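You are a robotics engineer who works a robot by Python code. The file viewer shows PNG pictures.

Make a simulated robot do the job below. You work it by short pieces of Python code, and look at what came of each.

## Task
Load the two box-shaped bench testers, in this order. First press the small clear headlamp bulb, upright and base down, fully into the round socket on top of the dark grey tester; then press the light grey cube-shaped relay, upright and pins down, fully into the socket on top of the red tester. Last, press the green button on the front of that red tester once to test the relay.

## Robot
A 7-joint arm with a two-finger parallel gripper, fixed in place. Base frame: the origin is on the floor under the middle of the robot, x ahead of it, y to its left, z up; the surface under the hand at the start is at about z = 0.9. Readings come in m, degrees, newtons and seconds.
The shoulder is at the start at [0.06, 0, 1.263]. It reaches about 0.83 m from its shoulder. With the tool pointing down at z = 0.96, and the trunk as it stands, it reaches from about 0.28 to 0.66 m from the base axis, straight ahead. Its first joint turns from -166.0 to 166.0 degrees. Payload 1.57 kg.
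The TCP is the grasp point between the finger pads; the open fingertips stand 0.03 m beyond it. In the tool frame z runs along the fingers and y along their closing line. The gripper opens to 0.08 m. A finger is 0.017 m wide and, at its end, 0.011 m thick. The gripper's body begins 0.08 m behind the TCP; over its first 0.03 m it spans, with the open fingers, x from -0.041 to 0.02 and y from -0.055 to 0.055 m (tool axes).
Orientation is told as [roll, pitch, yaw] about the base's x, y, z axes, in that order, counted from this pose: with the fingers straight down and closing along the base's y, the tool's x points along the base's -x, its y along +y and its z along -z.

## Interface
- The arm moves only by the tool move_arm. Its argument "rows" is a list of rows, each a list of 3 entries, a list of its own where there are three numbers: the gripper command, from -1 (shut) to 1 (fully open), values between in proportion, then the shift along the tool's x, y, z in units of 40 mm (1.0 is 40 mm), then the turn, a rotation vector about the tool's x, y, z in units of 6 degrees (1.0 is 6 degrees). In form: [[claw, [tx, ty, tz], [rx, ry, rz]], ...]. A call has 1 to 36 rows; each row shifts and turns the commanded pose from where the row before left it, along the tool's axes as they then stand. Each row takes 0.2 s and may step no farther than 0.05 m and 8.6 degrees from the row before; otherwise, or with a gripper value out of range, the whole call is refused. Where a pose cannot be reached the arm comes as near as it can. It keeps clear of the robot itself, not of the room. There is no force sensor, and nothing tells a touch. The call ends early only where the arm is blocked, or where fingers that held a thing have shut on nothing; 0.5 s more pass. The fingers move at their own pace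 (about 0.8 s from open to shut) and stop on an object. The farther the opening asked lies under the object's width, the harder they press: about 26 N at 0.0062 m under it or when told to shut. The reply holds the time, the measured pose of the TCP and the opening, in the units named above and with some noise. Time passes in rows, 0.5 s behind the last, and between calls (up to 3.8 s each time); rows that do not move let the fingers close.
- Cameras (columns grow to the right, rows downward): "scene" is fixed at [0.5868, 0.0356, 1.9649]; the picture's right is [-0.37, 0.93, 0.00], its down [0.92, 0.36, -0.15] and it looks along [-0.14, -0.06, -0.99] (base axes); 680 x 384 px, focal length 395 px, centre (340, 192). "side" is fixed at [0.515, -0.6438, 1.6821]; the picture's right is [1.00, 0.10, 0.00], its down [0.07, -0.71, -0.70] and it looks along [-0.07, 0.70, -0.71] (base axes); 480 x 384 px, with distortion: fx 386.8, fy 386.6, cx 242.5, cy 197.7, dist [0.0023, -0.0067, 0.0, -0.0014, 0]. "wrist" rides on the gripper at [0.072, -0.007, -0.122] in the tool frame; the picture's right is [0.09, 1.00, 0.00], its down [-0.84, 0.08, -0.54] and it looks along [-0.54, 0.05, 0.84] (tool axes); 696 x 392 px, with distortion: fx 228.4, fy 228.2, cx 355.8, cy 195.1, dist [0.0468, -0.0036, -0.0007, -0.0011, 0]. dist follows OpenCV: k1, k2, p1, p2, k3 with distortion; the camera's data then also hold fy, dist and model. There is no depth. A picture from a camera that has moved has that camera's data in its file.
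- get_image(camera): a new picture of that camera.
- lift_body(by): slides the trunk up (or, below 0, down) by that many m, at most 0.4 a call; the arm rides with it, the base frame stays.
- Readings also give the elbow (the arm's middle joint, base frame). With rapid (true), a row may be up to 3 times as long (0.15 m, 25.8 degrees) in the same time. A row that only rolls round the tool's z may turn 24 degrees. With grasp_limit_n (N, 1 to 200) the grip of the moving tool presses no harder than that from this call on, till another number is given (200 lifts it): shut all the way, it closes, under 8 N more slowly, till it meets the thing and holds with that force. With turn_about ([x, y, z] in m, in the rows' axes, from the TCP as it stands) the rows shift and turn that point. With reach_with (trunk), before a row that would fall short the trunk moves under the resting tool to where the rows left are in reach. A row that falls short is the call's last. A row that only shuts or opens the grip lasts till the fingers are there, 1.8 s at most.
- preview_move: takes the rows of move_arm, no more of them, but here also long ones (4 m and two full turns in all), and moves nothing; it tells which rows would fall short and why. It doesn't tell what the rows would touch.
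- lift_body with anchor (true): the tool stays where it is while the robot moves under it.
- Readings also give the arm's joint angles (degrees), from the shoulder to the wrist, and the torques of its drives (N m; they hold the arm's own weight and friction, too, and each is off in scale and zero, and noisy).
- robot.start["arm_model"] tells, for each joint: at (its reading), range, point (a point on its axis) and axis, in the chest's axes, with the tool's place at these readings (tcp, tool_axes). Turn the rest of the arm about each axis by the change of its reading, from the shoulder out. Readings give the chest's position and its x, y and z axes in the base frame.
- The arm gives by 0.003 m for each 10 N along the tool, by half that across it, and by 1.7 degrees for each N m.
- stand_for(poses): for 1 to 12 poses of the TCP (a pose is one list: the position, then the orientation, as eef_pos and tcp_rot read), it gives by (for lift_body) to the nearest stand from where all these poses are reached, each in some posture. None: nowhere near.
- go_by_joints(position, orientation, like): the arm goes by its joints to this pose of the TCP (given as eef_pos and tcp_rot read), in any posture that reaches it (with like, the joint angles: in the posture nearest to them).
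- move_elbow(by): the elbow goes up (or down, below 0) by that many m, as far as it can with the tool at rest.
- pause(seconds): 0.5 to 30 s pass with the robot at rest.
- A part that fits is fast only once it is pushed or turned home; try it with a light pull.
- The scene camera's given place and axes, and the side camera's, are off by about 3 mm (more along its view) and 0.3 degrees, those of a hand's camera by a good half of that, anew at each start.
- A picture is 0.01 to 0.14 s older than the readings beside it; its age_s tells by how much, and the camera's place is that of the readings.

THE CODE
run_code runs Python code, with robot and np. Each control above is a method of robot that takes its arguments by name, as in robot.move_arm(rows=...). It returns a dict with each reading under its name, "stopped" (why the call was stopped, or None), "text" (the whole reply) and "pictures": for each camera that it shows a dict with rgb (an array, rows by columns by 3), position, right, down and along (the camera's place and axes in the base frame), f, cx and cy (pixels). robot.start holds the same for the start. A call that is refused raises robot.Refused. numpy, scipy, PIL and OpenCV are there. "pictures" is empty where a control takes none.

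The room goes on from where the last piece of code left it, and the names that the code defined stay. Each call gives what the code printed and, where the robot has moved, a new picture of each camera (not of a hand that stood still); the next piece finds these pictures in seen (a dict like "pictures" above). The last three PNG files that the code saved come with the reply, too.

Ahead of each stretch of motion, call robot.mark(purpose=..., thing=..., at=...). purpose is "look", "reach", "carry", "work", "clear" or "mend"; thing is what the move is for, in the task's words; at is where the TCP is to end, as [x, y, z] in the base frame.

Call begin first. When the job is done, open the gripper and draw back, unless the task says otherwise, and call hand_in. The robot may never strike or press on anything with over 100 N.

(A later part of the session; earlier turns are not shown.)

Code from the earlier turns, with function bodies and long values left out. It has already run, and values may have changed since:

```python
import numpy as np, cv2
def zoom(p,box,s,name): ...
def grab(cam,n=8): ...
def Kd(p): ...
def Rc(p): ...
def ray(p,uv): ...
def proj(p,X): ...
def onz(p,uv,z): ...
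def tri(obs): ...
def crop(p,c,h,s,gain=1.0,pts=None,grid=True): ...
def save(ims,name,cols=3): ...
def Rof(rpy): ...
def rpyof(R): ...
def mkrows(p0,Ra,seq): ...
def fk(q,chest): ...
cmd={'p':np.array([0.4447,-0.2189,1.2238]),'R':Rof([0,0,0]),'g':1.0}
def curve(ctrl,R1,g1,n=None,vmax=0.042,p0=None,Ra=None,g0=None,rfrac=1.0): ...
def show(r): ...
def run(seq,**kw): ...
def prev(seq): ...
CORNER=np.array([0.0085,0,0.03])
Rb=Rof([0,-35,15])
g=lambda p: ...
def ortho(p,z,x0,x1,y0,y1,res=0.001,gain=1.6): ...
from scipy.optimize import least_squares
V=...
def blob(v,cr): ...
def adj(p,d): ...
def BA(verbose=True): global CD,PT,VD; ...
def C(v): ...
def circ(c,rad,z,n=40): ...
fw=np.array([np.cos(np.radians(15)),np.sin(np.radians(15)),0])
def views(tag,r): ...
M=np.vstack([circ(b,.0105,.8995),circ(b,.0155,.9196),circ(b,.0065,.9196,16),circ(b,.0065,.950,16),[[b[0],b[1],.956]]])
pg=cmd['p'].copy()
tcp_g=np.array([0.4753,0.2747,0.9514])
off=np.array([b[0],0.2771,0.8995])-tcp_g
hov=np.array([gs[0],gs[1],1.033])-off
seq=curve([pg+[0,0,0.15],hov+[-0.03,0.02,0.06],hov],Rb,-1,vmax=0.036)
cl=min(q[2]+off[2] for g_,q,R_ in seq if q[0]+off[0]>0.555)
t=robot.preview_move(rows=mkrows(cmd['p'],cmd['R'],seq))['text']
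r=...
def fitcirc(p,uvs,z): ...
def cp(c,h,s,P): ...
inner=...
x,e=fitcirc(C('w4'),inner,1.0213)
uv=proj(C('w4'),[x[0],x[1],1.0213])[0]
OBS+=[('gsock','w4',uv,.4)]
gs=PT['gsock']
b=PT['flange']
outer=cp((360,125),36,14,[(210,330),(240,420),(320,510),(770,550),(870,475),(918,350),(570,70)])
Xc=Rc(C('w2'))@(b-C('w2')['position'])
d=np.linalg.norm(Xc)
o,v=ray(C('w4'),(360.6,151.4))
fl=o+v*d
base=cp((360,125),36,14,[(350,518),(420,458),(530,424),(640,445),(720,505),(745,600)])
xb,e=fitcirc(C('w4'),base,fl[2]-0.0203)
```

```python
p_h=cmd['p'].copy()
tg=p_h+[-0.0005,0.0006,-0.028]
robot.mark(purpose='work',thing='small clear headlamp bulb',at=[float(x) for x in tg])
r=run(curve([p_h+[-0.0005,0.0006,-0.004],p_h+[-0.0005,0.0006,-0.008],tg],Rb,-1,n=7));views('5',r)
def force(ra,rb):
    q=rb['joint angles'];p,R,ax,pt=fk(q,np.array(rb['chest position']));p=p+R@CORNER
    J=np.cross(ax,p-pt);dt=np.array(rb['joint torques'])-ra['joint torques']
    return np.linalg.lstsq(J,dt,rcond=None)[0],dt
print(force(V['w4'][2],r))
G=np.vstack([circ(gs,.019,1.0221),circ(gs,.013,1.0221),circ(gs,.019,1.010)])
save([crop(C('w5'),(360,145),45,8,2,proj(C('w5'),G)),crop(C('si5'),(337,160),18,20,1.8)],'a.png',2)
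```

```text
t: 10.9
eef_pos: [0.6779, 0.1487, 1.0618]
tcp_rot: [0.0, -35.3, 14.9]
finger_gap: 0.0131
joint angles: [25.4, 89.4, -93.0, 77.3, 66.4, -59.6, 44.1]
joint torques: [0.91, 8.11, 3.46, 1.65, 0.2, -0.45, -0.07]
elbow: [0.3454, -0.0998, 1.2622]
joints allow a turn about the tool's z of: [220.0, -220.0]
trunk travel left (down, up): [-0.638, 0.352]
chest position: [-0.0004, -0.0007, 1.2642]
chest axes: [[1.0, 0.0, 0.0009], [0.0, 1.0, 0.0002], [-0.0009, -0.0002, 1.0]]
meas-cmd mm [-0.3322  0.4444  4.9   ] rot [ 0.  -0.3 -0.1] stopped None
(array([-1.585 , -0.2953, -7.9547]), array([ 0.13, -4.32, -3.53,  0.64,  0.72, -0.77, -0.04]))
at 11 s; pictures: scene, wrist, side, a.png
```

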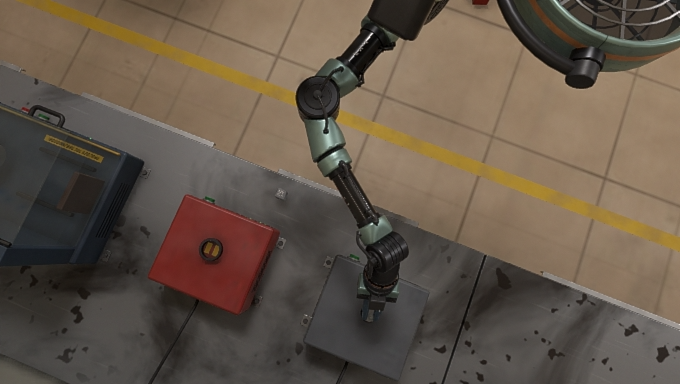

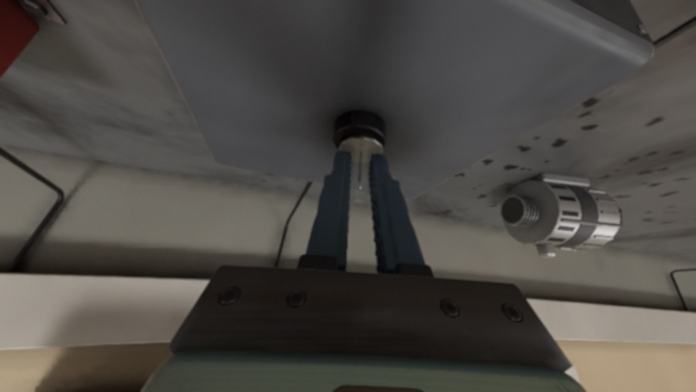

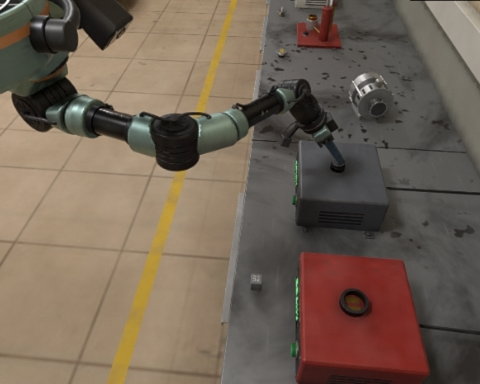

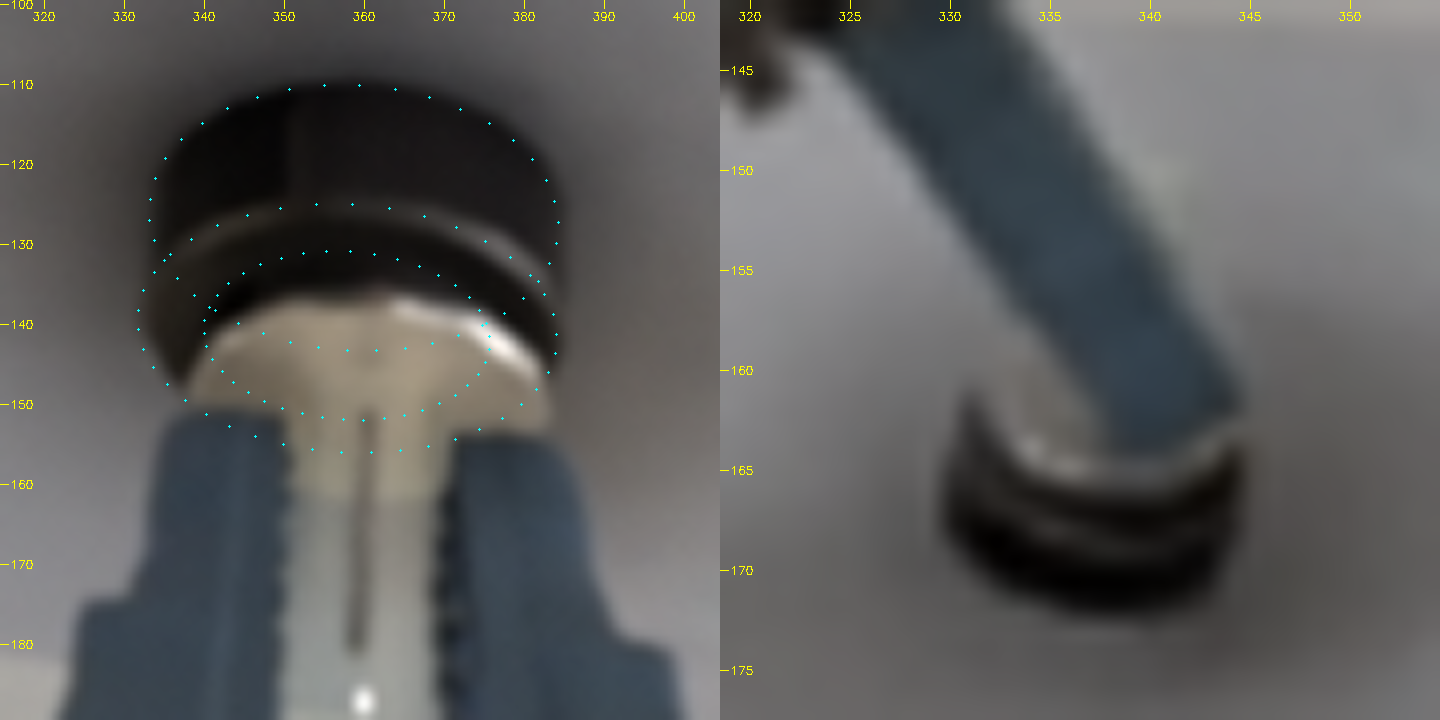

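```python
for z in (1.008,1.009,1.010,1.011,1.012): print(z,proj(C('w4'),np.r_[gs[:2]+0.013*fw[:2],z]))
tg=cmd['p']+[0.0004,0,-0.0045]
robot.mark(purpose='work',thing='small clear headlamp bulb',at=[float(x) for x in tg])
r=run(curve([tg],Rb,-1,n=3));views('6',r)
print(force(V['w4'][2],r))
def shift(va,vb,box):
    x0,y0,x1,y1=box
    A=V[va][1]['avg'].mean(2).astype(np.float32);B=V[vb][1]['avg'].mean(2).astype(np.float32)
    m=12;T=A[y0:y1,x0:x1];I=B[y0-m:y1+m,x0-m:x1+m]
    up_=lambda a:cv2.resize(a,None,fx=8,fy=8,interpolation=cv2.INTER_CUBIC)
    R_=cv2.matchTemplate(up_(I),up_(T),cv2.TM_CCOEFF_NORMED);_,mx,_,l=cv2.minMaxLoc(R_)
    return l[0]/8-m,l[1]/8-m,round(mx,3)
print('socket',shift('w5','w6',(328,105,390,131)),'bulb',shift('w5','w6',(340,133,382,147)),'tip',shift('w5','w6',(353,178,367,204)))
save([crop(C('w5'),(360,150),45,8,2,proj(C('w5'),G)),crop(C('w6'),(360,150),45,8,2,proj(C('w6'),G))],'a.png',2)
```

```text
1.008 [[362.9829 112.3114]]
1.009 [[362.9332 113.2596]]
1.01 [[362.8833 114.2111]]
1.011 [[362.8332 115.1659]]
1.012 [[362.783  116.1241]]
t: 11.7
eef_pos: [0.6778, 0.1486, 1.0616]
tcp_rot: [0.1, -35.6, 14.8]
finger_gap: 0.0131
joint angles: [25.4, 89.3, -92.9, 77.2, 66.1, -59.6, 44.1]
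joint torques: [0.45, 4.83, 1.38, 1.32, 0.44, -0.72, -0.06]
elbow: [0.3449, -0.0999, 1.2599]
joints allow a turn about the tool's z of: [220.0, -220.0]
trunk travel left (down, up): [-0.638, 0.352]
chest position: [-0.0018, -0.0, 1.2652]
chest axes: [[1.0, 0.0, 0.0017], [0.0, 1.0, 0.0004], [-0.0017, -0.0004, 1.0]]
meas-cmd mm [-0.8322  0.3444  9.2   ] rot [ 0.1 -0.6 -0.2] stopped None
(array([  1.4616,   1.1617, -15.1166]), array([-0.33, -7.6 , -5.61,  0.31,  0.96, -1.04, -0.03]))
socket (0.125, 0.25, 0.998) bulb (0.125, 0.125, 0.999) tip (0.0, 0.0, 0.997)
at 12 s; pictures: scene, wrist, side, a.png
```

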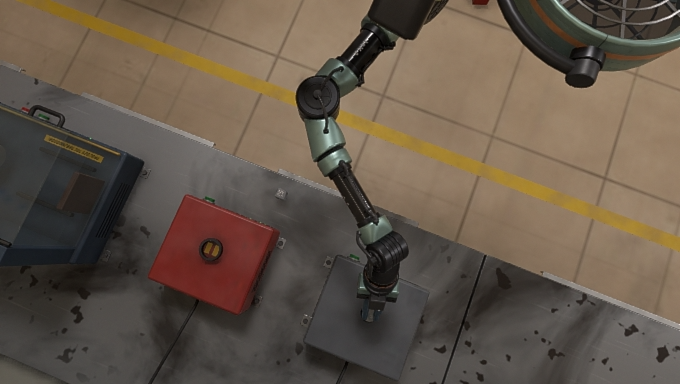

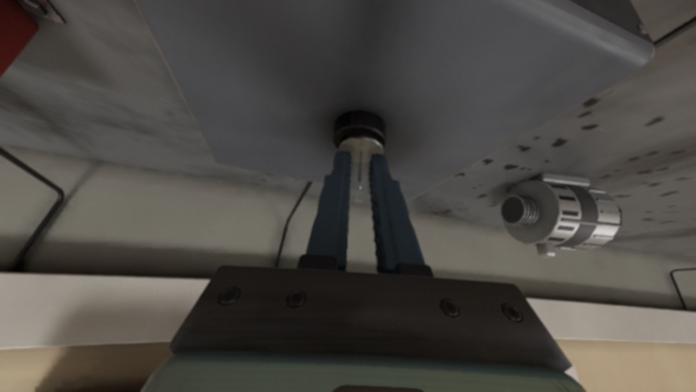

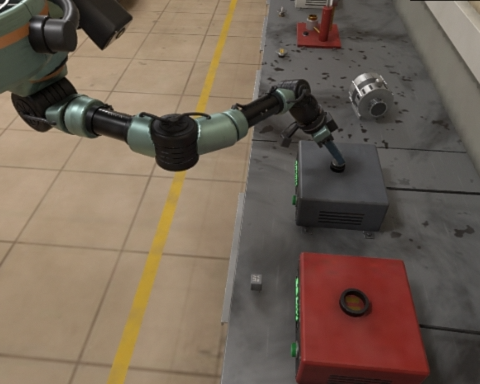

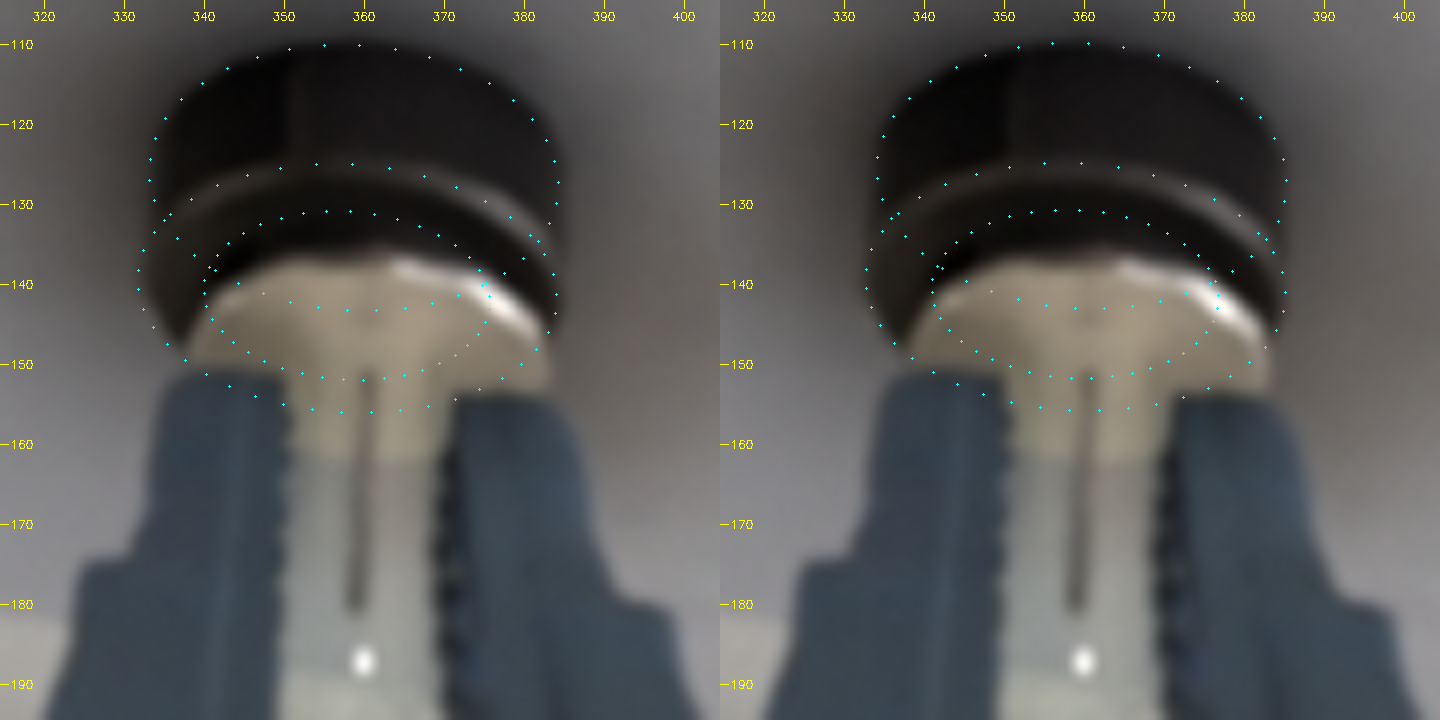

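```python
tg=np.array([cmd['p'][0]-0.0004,cmd['p'][1],1.0632])
robot.mark(purpose='work',thing='small clear headlamp bulb',at=[float(x) for x in tg])
r=run(curve([tg],Rb,-1,n=4));views('7',r)
print(force(V['w4'][2],r))
print('socket',shift('w6','w7',(328,105,390,131)),'bulb',shift('w6','w7',(340,133,382,147)),'tip',shift('w6','w7',(353,178,367,204)))
save([crop(C('w6'),(360,150),45,8,2,proj(C('w6'),G)),crop(C('w7'),(360,150),45,8,2,proj(C('w7'),G))],'a.png',2)
```

```text
t: 12.8
eef_pos: [0.6782, 0.1497, 1.063]
tcp_rot: [0.1, -34.8, 14.8]
finger_gap: 0.0131
joint angles: [25.2, 90.7, -93.6, 76.9, 68.2, -59.7, 43.9]
joint torques: [0.66, 12.89, 6.84, 1.18, -0.39, 0.31, -0.1]
elbow: [0.3441, -0.102, 1.2643]
joints allow a turn about the tool's z of: [220.0, -220.0]
trunk travel left (down, up): [-0.638, 0.352]
chest position: [-0.0004, 0.0003, 1.264]
chest axes: [[1.0, 0.0, 0.0], [0.0, 1.0, 0.0], [0.0, 0.0, 1.0]]
meas-cmd mm [-0.0322  1.4444 -0.2   ] rot [ 0.1  0.2 -0.2] stopped None
(array([-0.9649, -0.2234,  0.7639]), array([-0.12,  0.46, -0.15,  0.17,  0.13, -0.01, -0.07]))
socket (0.25, -1.875, 0.997) bulb (0.0, -0.125, 0.993) tip (0.0, -0.25, 0.984)
at 13 s; pictures: scene, wrist, side, a.png
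```

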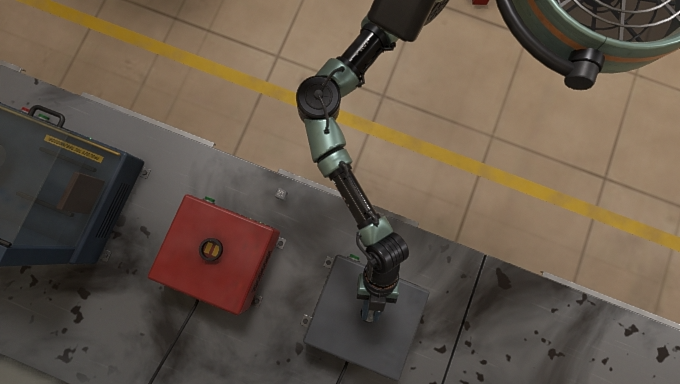

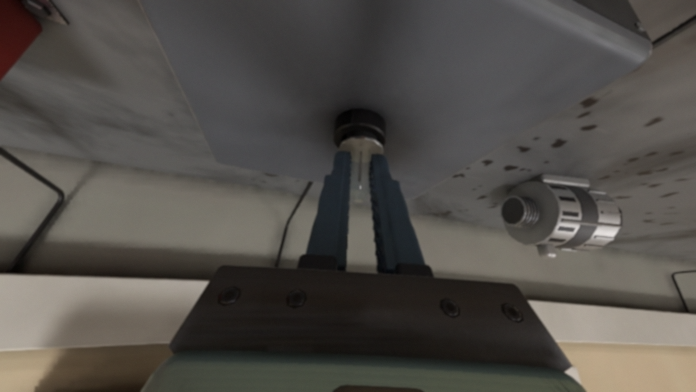

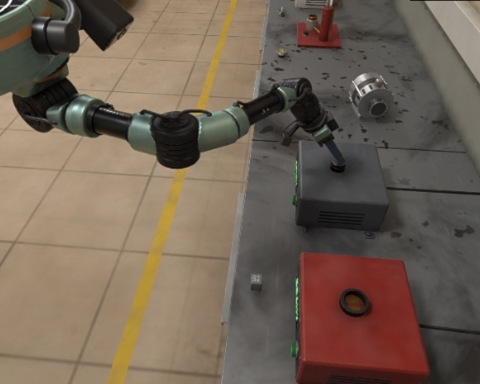

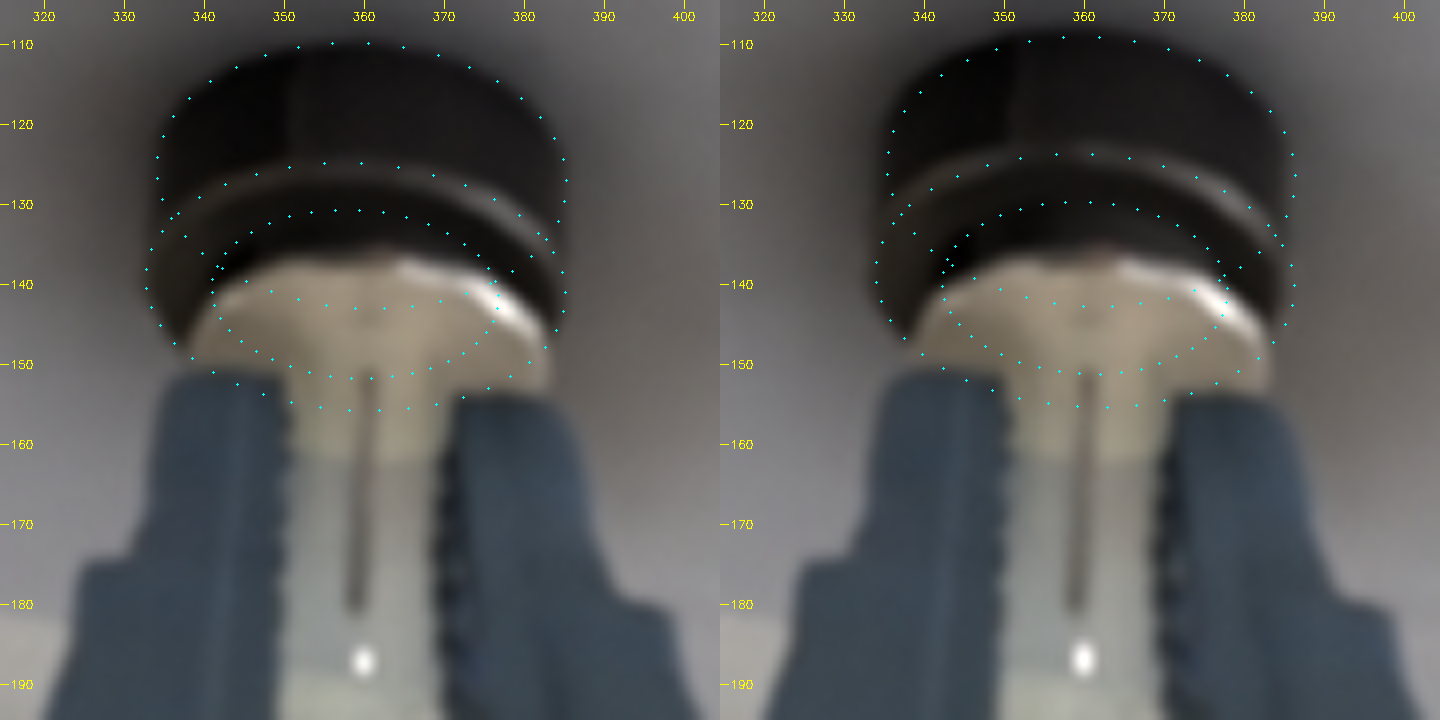

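```python
tg=cmd['p']+[0,0,0.002]
robot.mark(purpose='work',thing='small clear headlamp bulb',at=[float(x) for x in tg])
r=run(curve([tg],Rb,-1,n=2));views('8',r)
print(force(V['w4'][2],r))
print('socket',shift('w6','w8',(328,105,390,131)),'bulb',shift('w6','w8',(340,133,382,147)),'tip',shift('w6','w8',(353,178,367,204)))
save([crop(C('w7'),(360,150),45,8,2.5),crop(C('w8'),(360,150),45,8,2.5)],'a.png',2)
save([crop(C(v),(296,180),24,10,1.5) for v in ('si0','si4','si5','si6','si7','si8')],'b.png',3)
```

```text
t: 13.4
eef_pos: [0.6789, 0.148, 1.0651]
tcp_rot: [0.2, -34.8, 14.6]
finger_gap: 0.0131
joint angles: [25.3, 90.9, -93.4, 76.9, 68.4, -59.8, 43.7]
joint torques: [0.06, 12.8, 7.11, 0.7, -0.45, 0.34, -0.06]
elbow: [0.3463, -0.1, 1.2674]
joints allow a turn about the tool's z of: [220.0, -220.0]
trunk travel left (down, up): [-0.638, 0.352]
chest position: [-0.0004, 0.0003, 1.2641]
chest axes: [[1.0, 0.0, 0.0], [0.0, 1.0, 0.0], [0.0, 0.0, 1.0]]
meas-cmd mm [ 0.6678 -0.2556 -0.1   ] rot [ 0.2  0.2 -0.4] stopped None
(array([ 1.2511,  0.9215, -0.0358]), array([-0.72,  0.37,  0.12, -0.31,  0.07,  0.02, -0.03]))
socket (1.5, -5.25, 0.993) bulb (0.0, -0.125, 0.981) tip (0.0, -0.25, 0.983)
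at 13 s; pictures: scene, wrist, side, a.png, b.png
```

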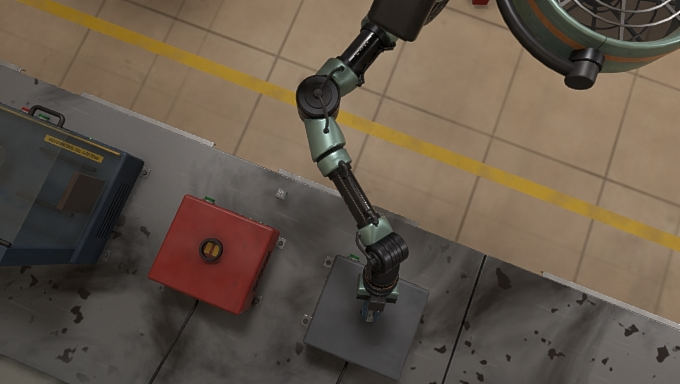

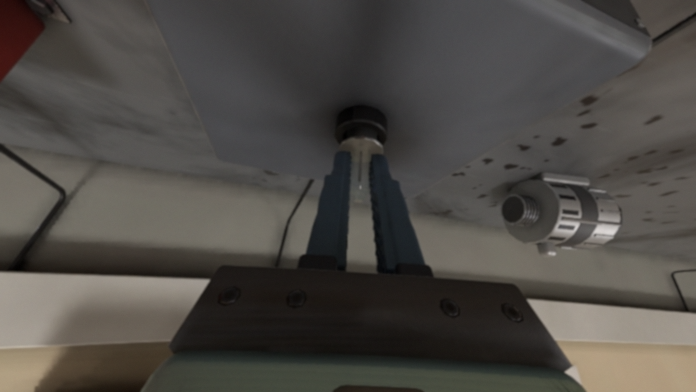

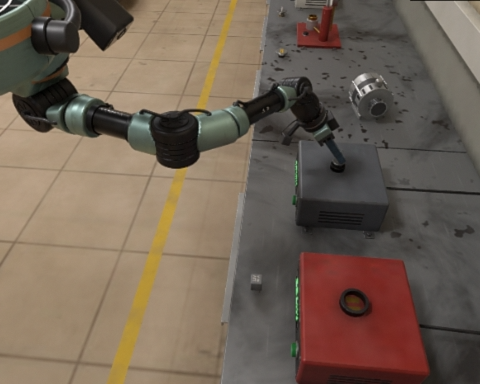

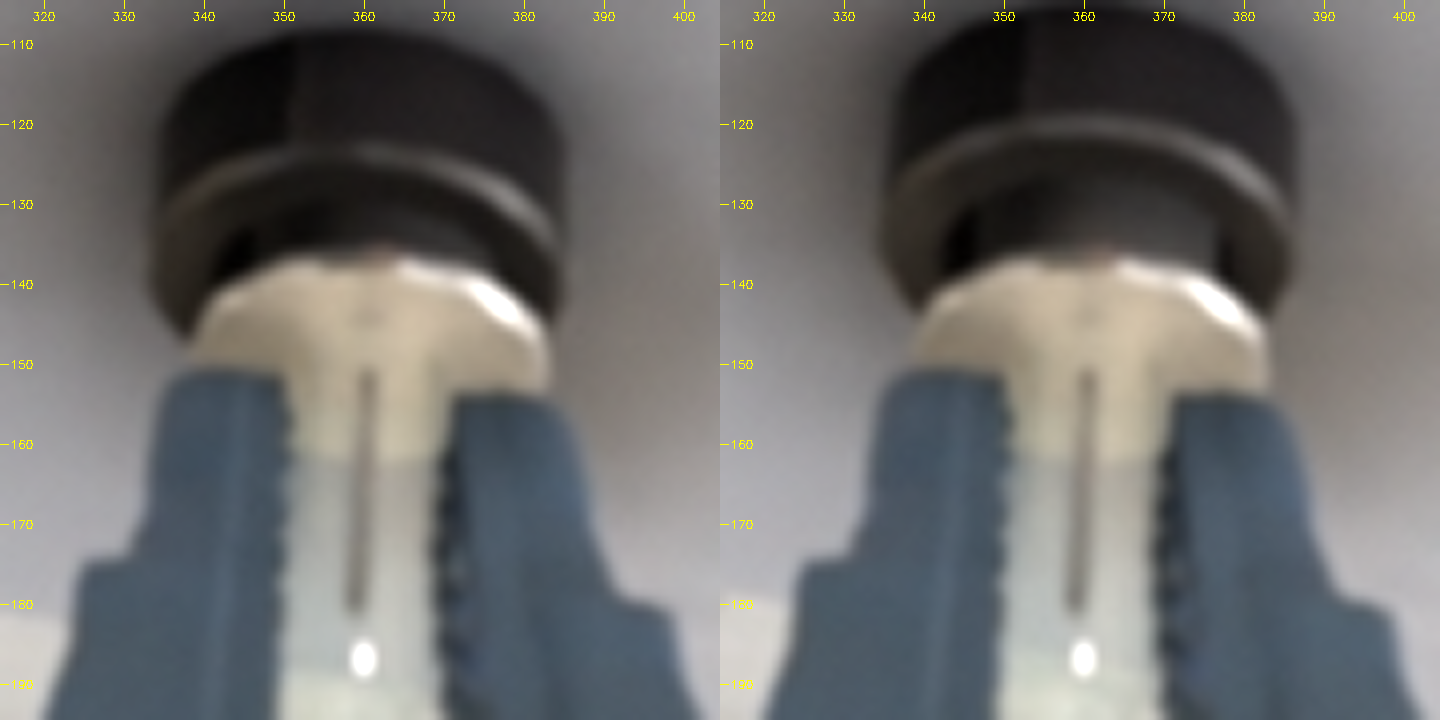

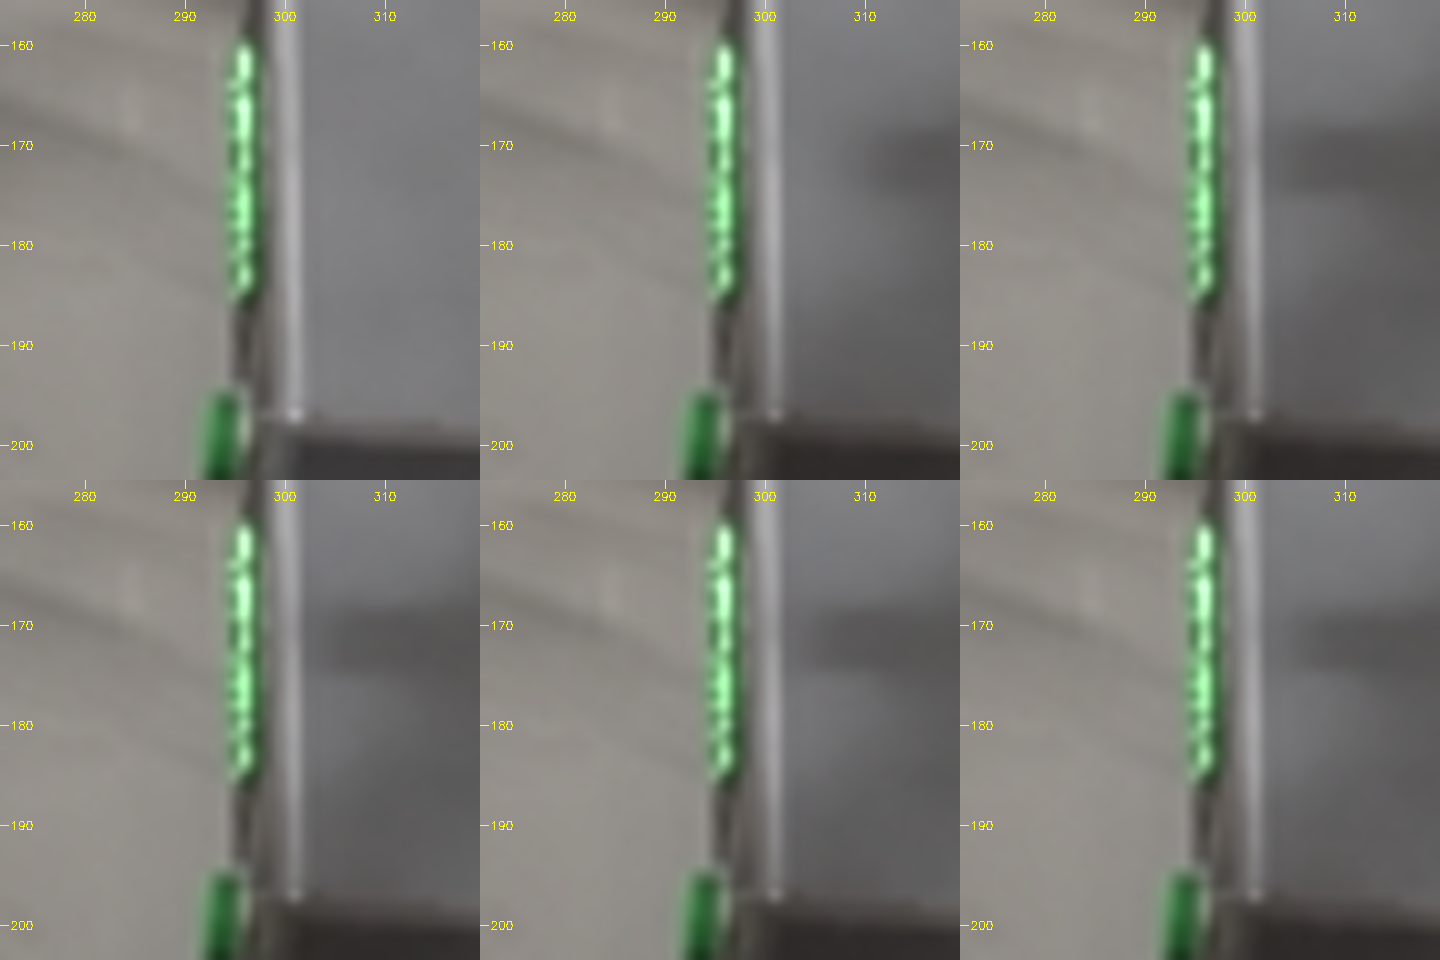

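```python
tg=cmd['p']+[0,0,0.012]-0.0008*Rb[:,1]
robot.mark(purpose='work',thing='small clear headlamp bulb',at=[float(x) for x in tg])
r=run(curve([tg],Rb,-1,n=3));views('9',r)
print(force(V['w4'][2],r))
save([crop(C('w9'),(360,130),36,14,2.6),crop(C('si9'),(337,162),12,42,1.8)],'a.png',2)
```

```text
t: 14.3
eef_pos: [0.6785, 0.1458, 1.0782]
tcp_rot: [0.2, -34.8, 14.6]
finger_gap: 0.0131
joint angles: [25.7, 91.8, -92.3, 77.2, 69.3, -60.9, 43.0]
joint torques: [0.12, 12.67, 6.95, 0.92, -0.47, 0.32, -0.06]
elbow: [0.3429, -0.1032, 1.2716]
joints allow a turn about the tool's z of: [210.0, -220.0]
trunk travel left (down, up): [-0.638, 0.352]
chest position: [-0.0004, 0.0003, 1.2641]
chest axes: [[1.0, 0.0, 0.0], [0.0, 1.0, 0.0], [0.0, 0.0, 1.0]]
meas-cmd mm [ 0.0608 -1.6828  1.    ] rot [ 0.2  0.2 -0.4] stopped None
(array([ 0.6473,  0.7679, -0.0845]), array([-0.66,  0.24, -0.04, -0.09,  0.05,  0.  , -0.03]))
at 14 s; pictures: scene, wrist, side
```

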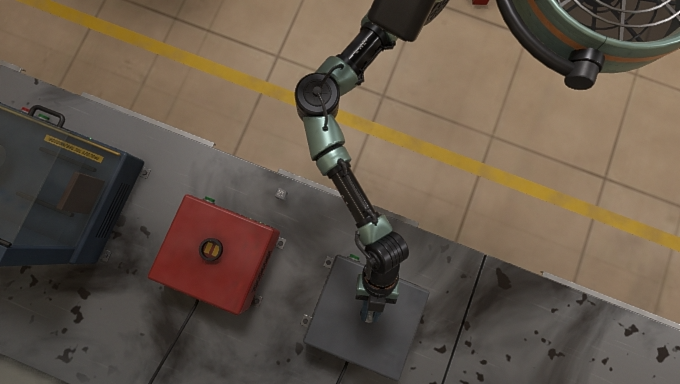

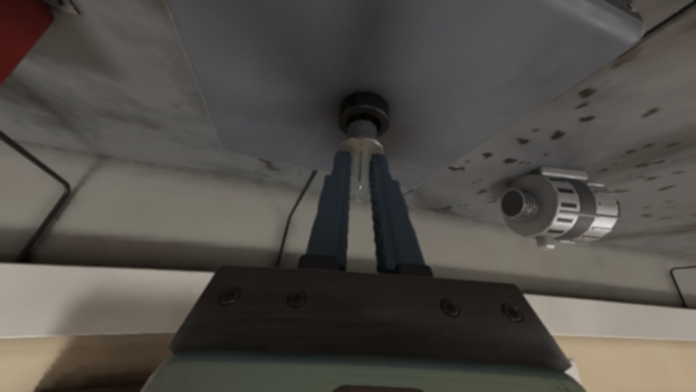

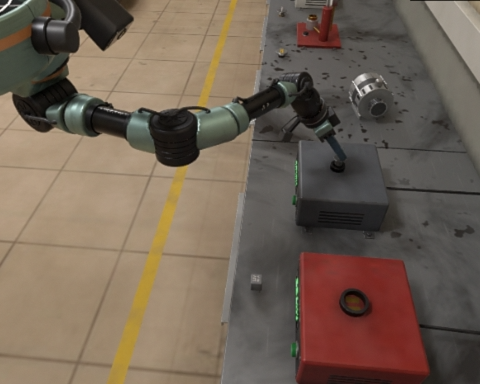

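```python
save([crop(C('w9'),(360,128),36,10,2.6),crop(C('si9'),(337,162),12,30,1.8)],'a.png',2)
def gam(v,gm=0.5):
    p=dict(C(v));p['avg']=255*(p['avg']/255)**gm;return p
save([crop(gam('w4'),(362,108),36,10,1.5,proj(C('w4'),np.vstack([G,circ(gs,.013,1.010)]))),crop(gam('w6'),(360,135),36,10,1.5)],'b.png',2)
save([crop(gam(v),(337,163),12,20,1.2) for v in ('si0','si4','si5','si6','si8','si9')],'c.png',3)
```

```text
at 14 s; pictures: a.png, b.png, c.png
```

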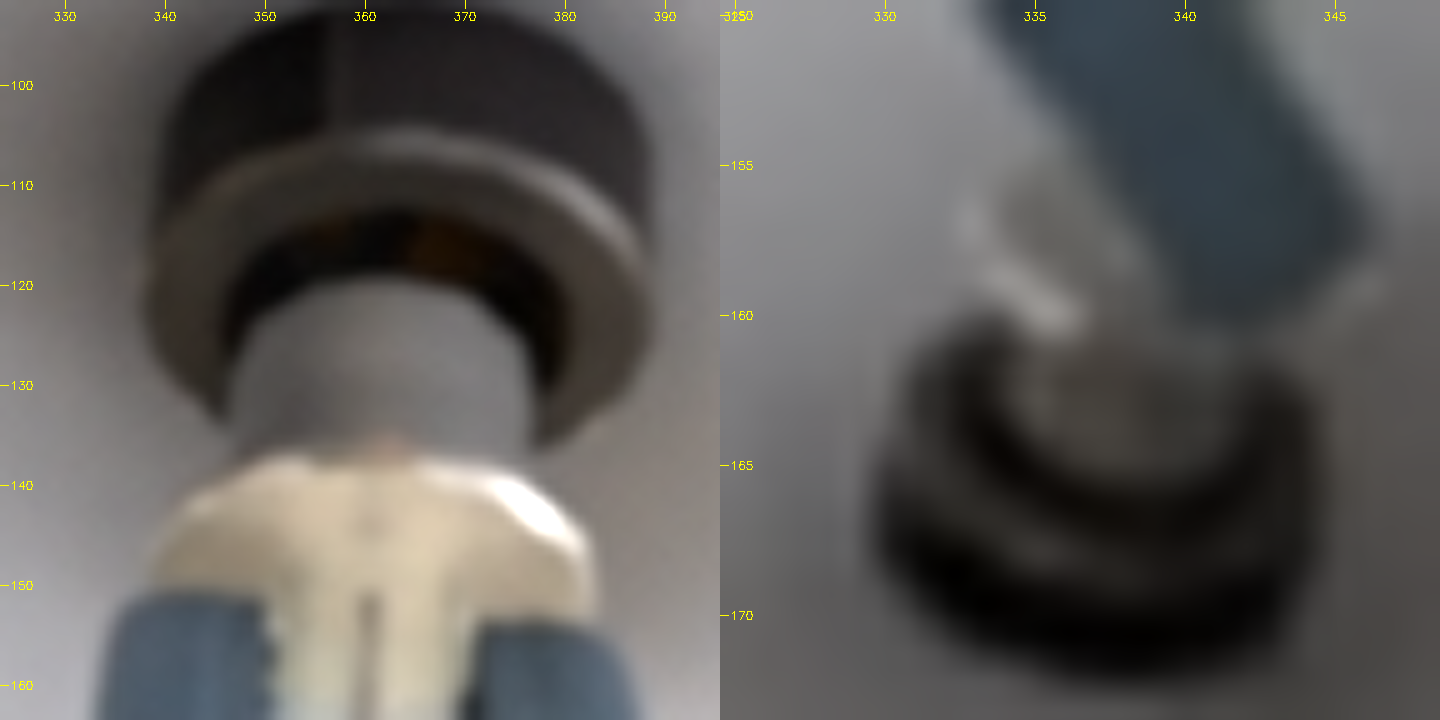

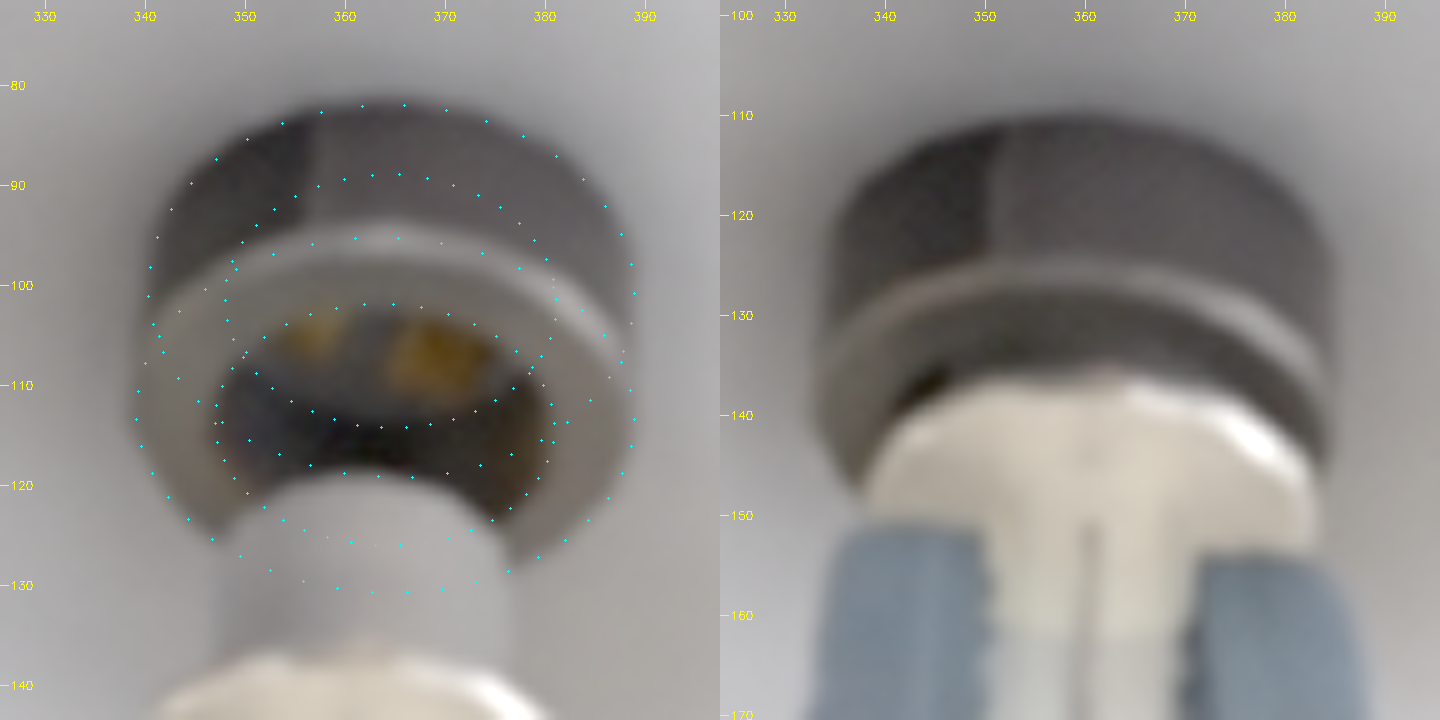

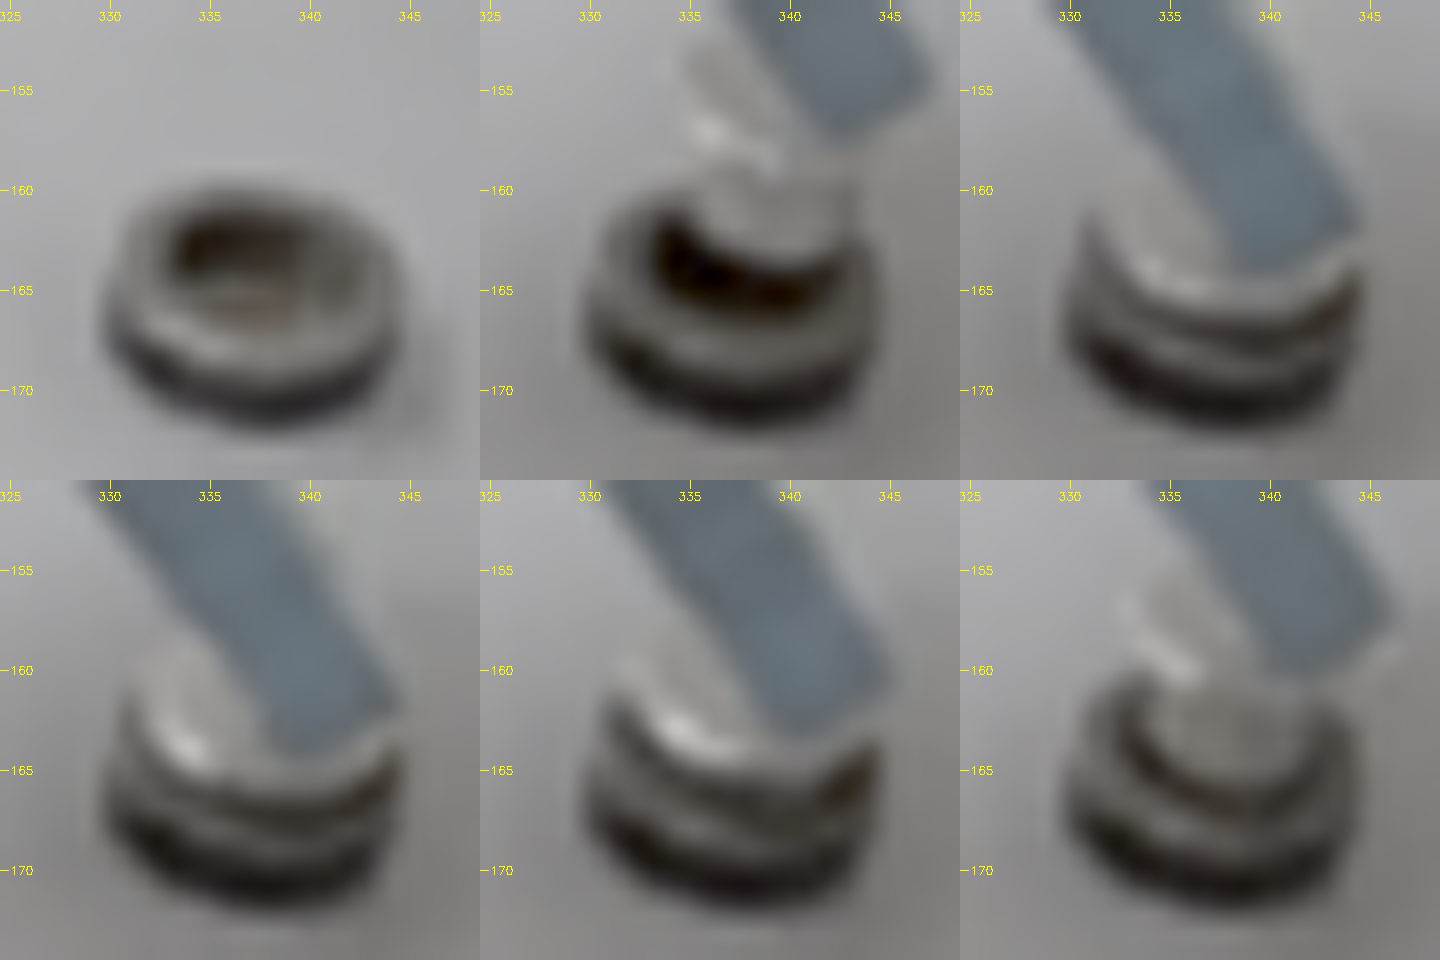

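```python
tg=np.array([0.6789,cmd['p'][1]-0.0002,1.0612])
robot.mark(purpose='work',thing='small clear headlamp bulb',at=[float(x) for x in tg])
r=run(curve([tg],Rb,-1,n=5));views('10',r)
def chk(v):
    print(force(V['w9'][2],V[v][2]))
    print('socket',shift('w6',v,(328,105,390,131)),'bulb',shift('w6',v,(340,133,382,147)),'tip',shift('w6',v,(353,178,367,204)))
chk('w10')
save([crop(gam('w6'),(360,140),36,10,1.3),crop(gam('w10'),(360,140),36,10,1.3)],'a.png',2)
```

```text
t: 15.8
eef_pos: [0.6783, 0.1473, 1.0615]
tcp_rot: [0.1, -34.9, 14.8]
finger_gap: 0.0131
joint angles: [25.3, 90.0, -93.1, 76.6, 67.6, -59.8, 43.4]
joint torques: [1.12, 11.9, 6.52, 1.09, -0.43, 0.28, -0.11]
elbow: [0.3445, -0.1022, 1.2612]
joints allow a turn about the tool's z of: [220.0, -220.0]
trunk travel left (down, up): [-0.638, 0.352]
chest position: [-0.0005, 0.0003, 1.2641]
chest axes: [[1.0, 0.0, 0.0001], [0.0, 1.0, 0.0], [-0.0001, 0.0, 1.0]]
meas-cmd mm [-0.6     0.0172  0.3   ] rot [ 0.1  0.1 -0.2] stopped None
(array([-1.0594, -1.188 , -0.7804]), array([ 1.  , -0.77, -0.43,  0.17,  0.04, -0.04, -0.05]))
socket (2.0, -0.75, 0.995) bulb (0.0, 0.0, 0.994) tip (0.0, -0.125, 0.985)
at 16 s; pictures: scene, wrist, side, a.png
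```

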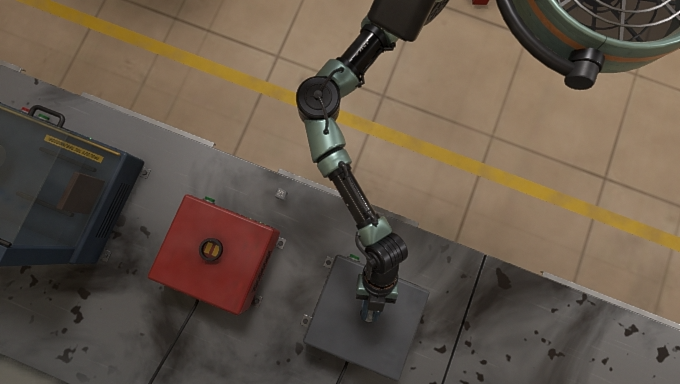

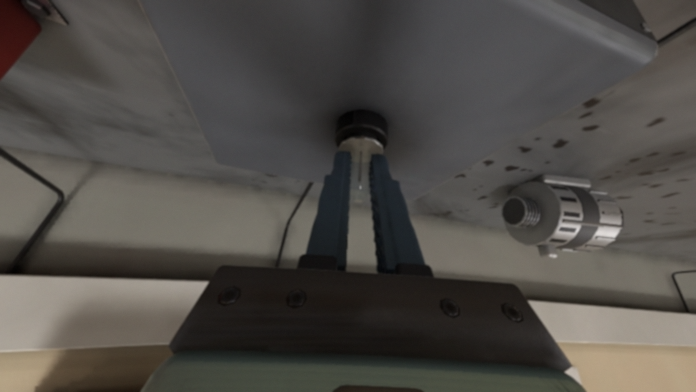

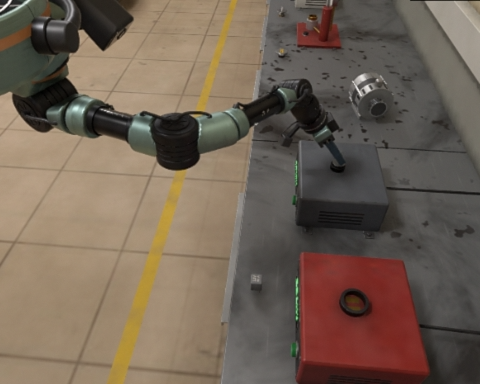

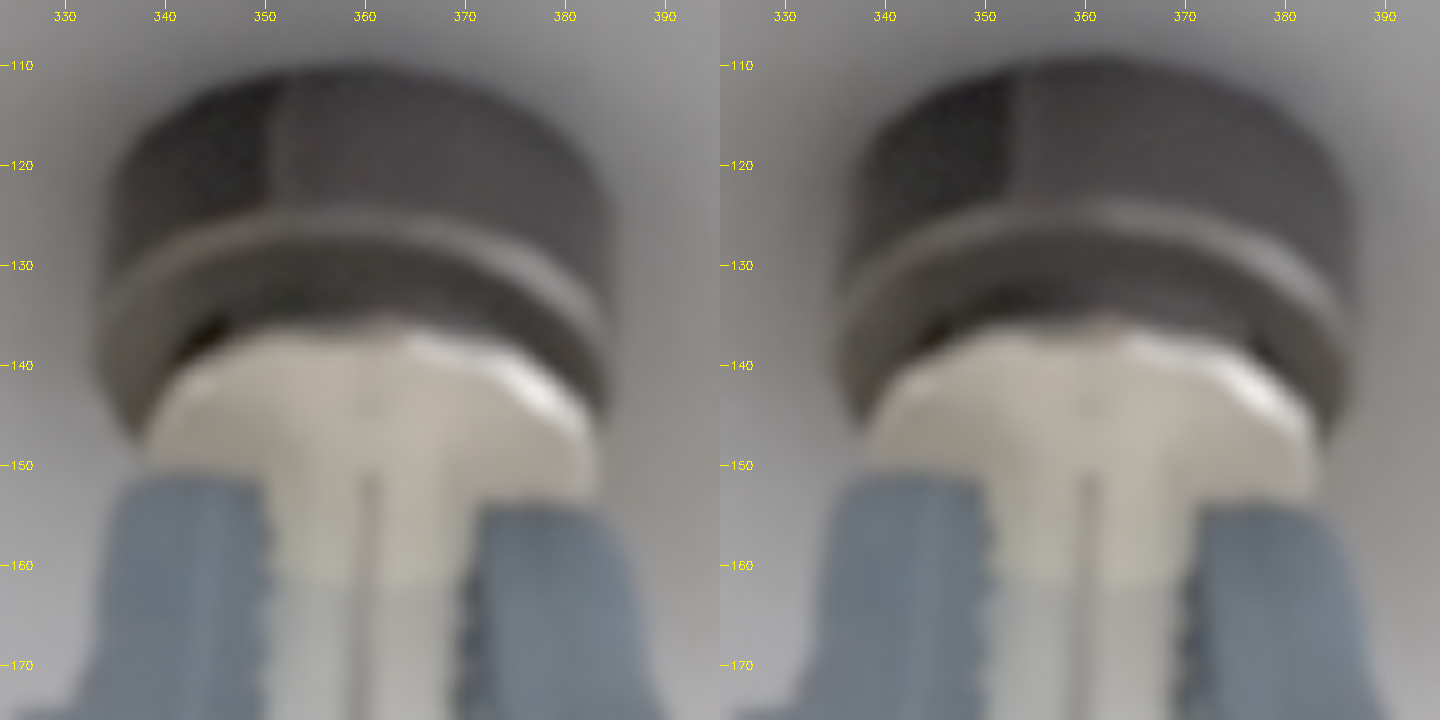

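```python
p_n=cmd['p'].copy()
tg=p_n+[0.0004,0,-0.0165]
robot.mark(purpose='work',thing='small clear headlamp bulb',at=[float(x) for x in tg])
r=run(curve([tg],Rb,-1,n=6));views('11',r)
chk('w11')
save([crop(gam('w10'),(360,150),45,8,1.3),crop(gam('w11'),(360,150),45,8,1.3)],'a.png',2)
```

```text
t: 17.1
eef_pos: [0.6797, 0.1474, 1.0593]
tcp_rot: [0.2, -36.6, 14.8]
finger_gap: 0.0132
joint angles: [25.7, 89.1, -93.3, 77.5, 65.2, -58.6, 44.7]
joint torques: [0.28, 0.55, -1.88, 1.22, 1.56, -1.61, -0.18]
elbow: [0.344, -0.1037, 1.2585]
joints allow a turn about the tool's z of: [220.0, -220.0]
trunk travel left (down, up): [-0.638, 0.352]
chest position: [-0.0032, -0.0009, 1.2631]
chest axes: [[1.0, 0.0, 0.0025], [0.0, 1.0, 0.0007], [-0.0025, -0.0007, 1.0]]
meas-cmd mm [ 0.4     0.1172 14.6   ] rot [ 0.2 -1.6 -0.2] stopped None
(array([  0.6818,   0.5822, -23.292 ]), array([  0.16, -12.12,  -8.83,   0.3 ,   2.03,  -1.93,  -0.12]))
socket (2.125, 1.5, 0.99) bulb (-0.125, 2.25, 0.978) tip (0.0, 1.125, 0.846)
at 17 s; pictures: scene, wrist, side, a.png
```

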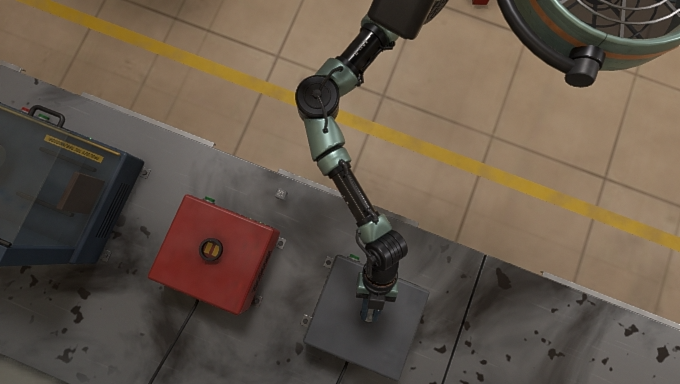

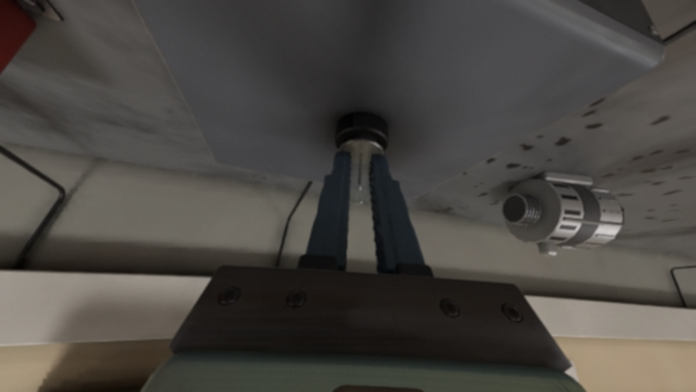

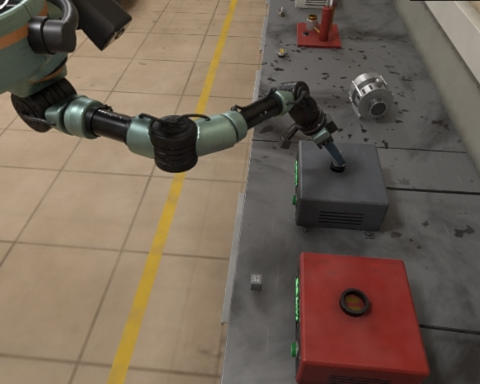

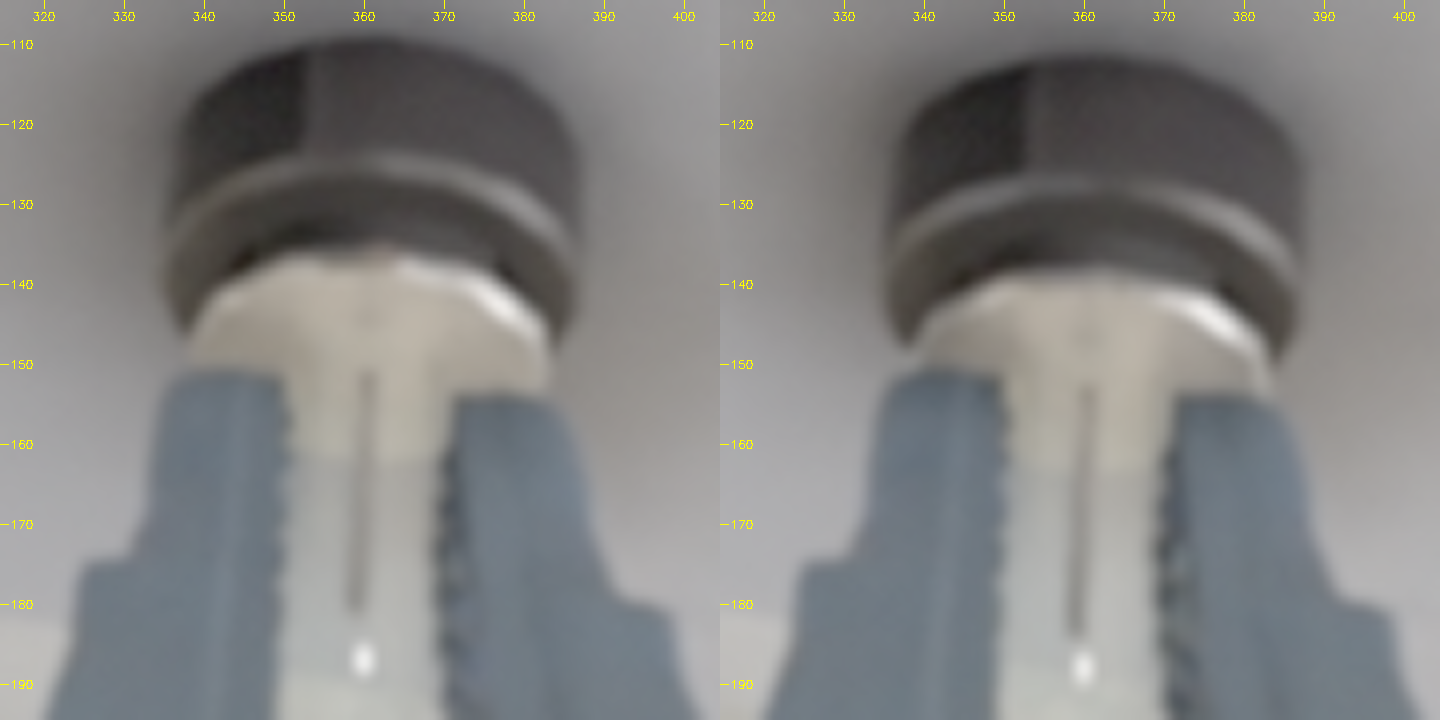

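```python
tg=cmd['p']+[0,0,-0.006]
robot.mark(purpose='work',thing='small clear headlamp bulb',at=[float(x) for x in tg])
r=run(curve([tg],Rb,-1,n=3));views('12',r)
chk('w12')
save([crop(gam('w11'),(360,160),50,7,1.3),crop(gam('w12'),(360,160),50,7,1.3)],'a.png',2)
```

```text
t: 17.9
eef_pos: [0.6797, 0.1474, 1.0589]
tcp_rot: [0.2, -36.6, 14.9]
finger_gap: 0.0131
joint angles: [25.7, 88.8, -93.3, 77.4, 64.9, -58.4, 44.5]
joint torques: [-0.1, -2.61, -4.47, 1.23, 1.63, -1.88, -0.05]
elbow: [0.3444, -0.1033, 1.2529]
joints allow a turn about the tool's z of: [220.0, -220.0]
trunk travel left (down, up): [-0.638, 0.352]
chest position: [-0.0035, -0.0005, 1.2629]
chest axes: [[1.0, 0.0, 0.0036], [0.0, 1.0, 0.0009], [-0.0036, -0.0009, 1.0]]
meas-cmd mm [ 0.4     0.1172 20.2   ] rot [ 0.2 -1.6 -0.1] stopped None
(array([  2.8394,   1.6991, -30.3437]), array([ -0.22, -15.28, -11.42,   0.31,   2.1 ,  -2.2 ,   0.01]))
socket (2.125, 1.875, 0.989) bulb (-0.25, 2.5, 0.971) tip (0.0, 1.125, 0.832)
at 18 s; pictures: scene, wrist, side, a.png
```

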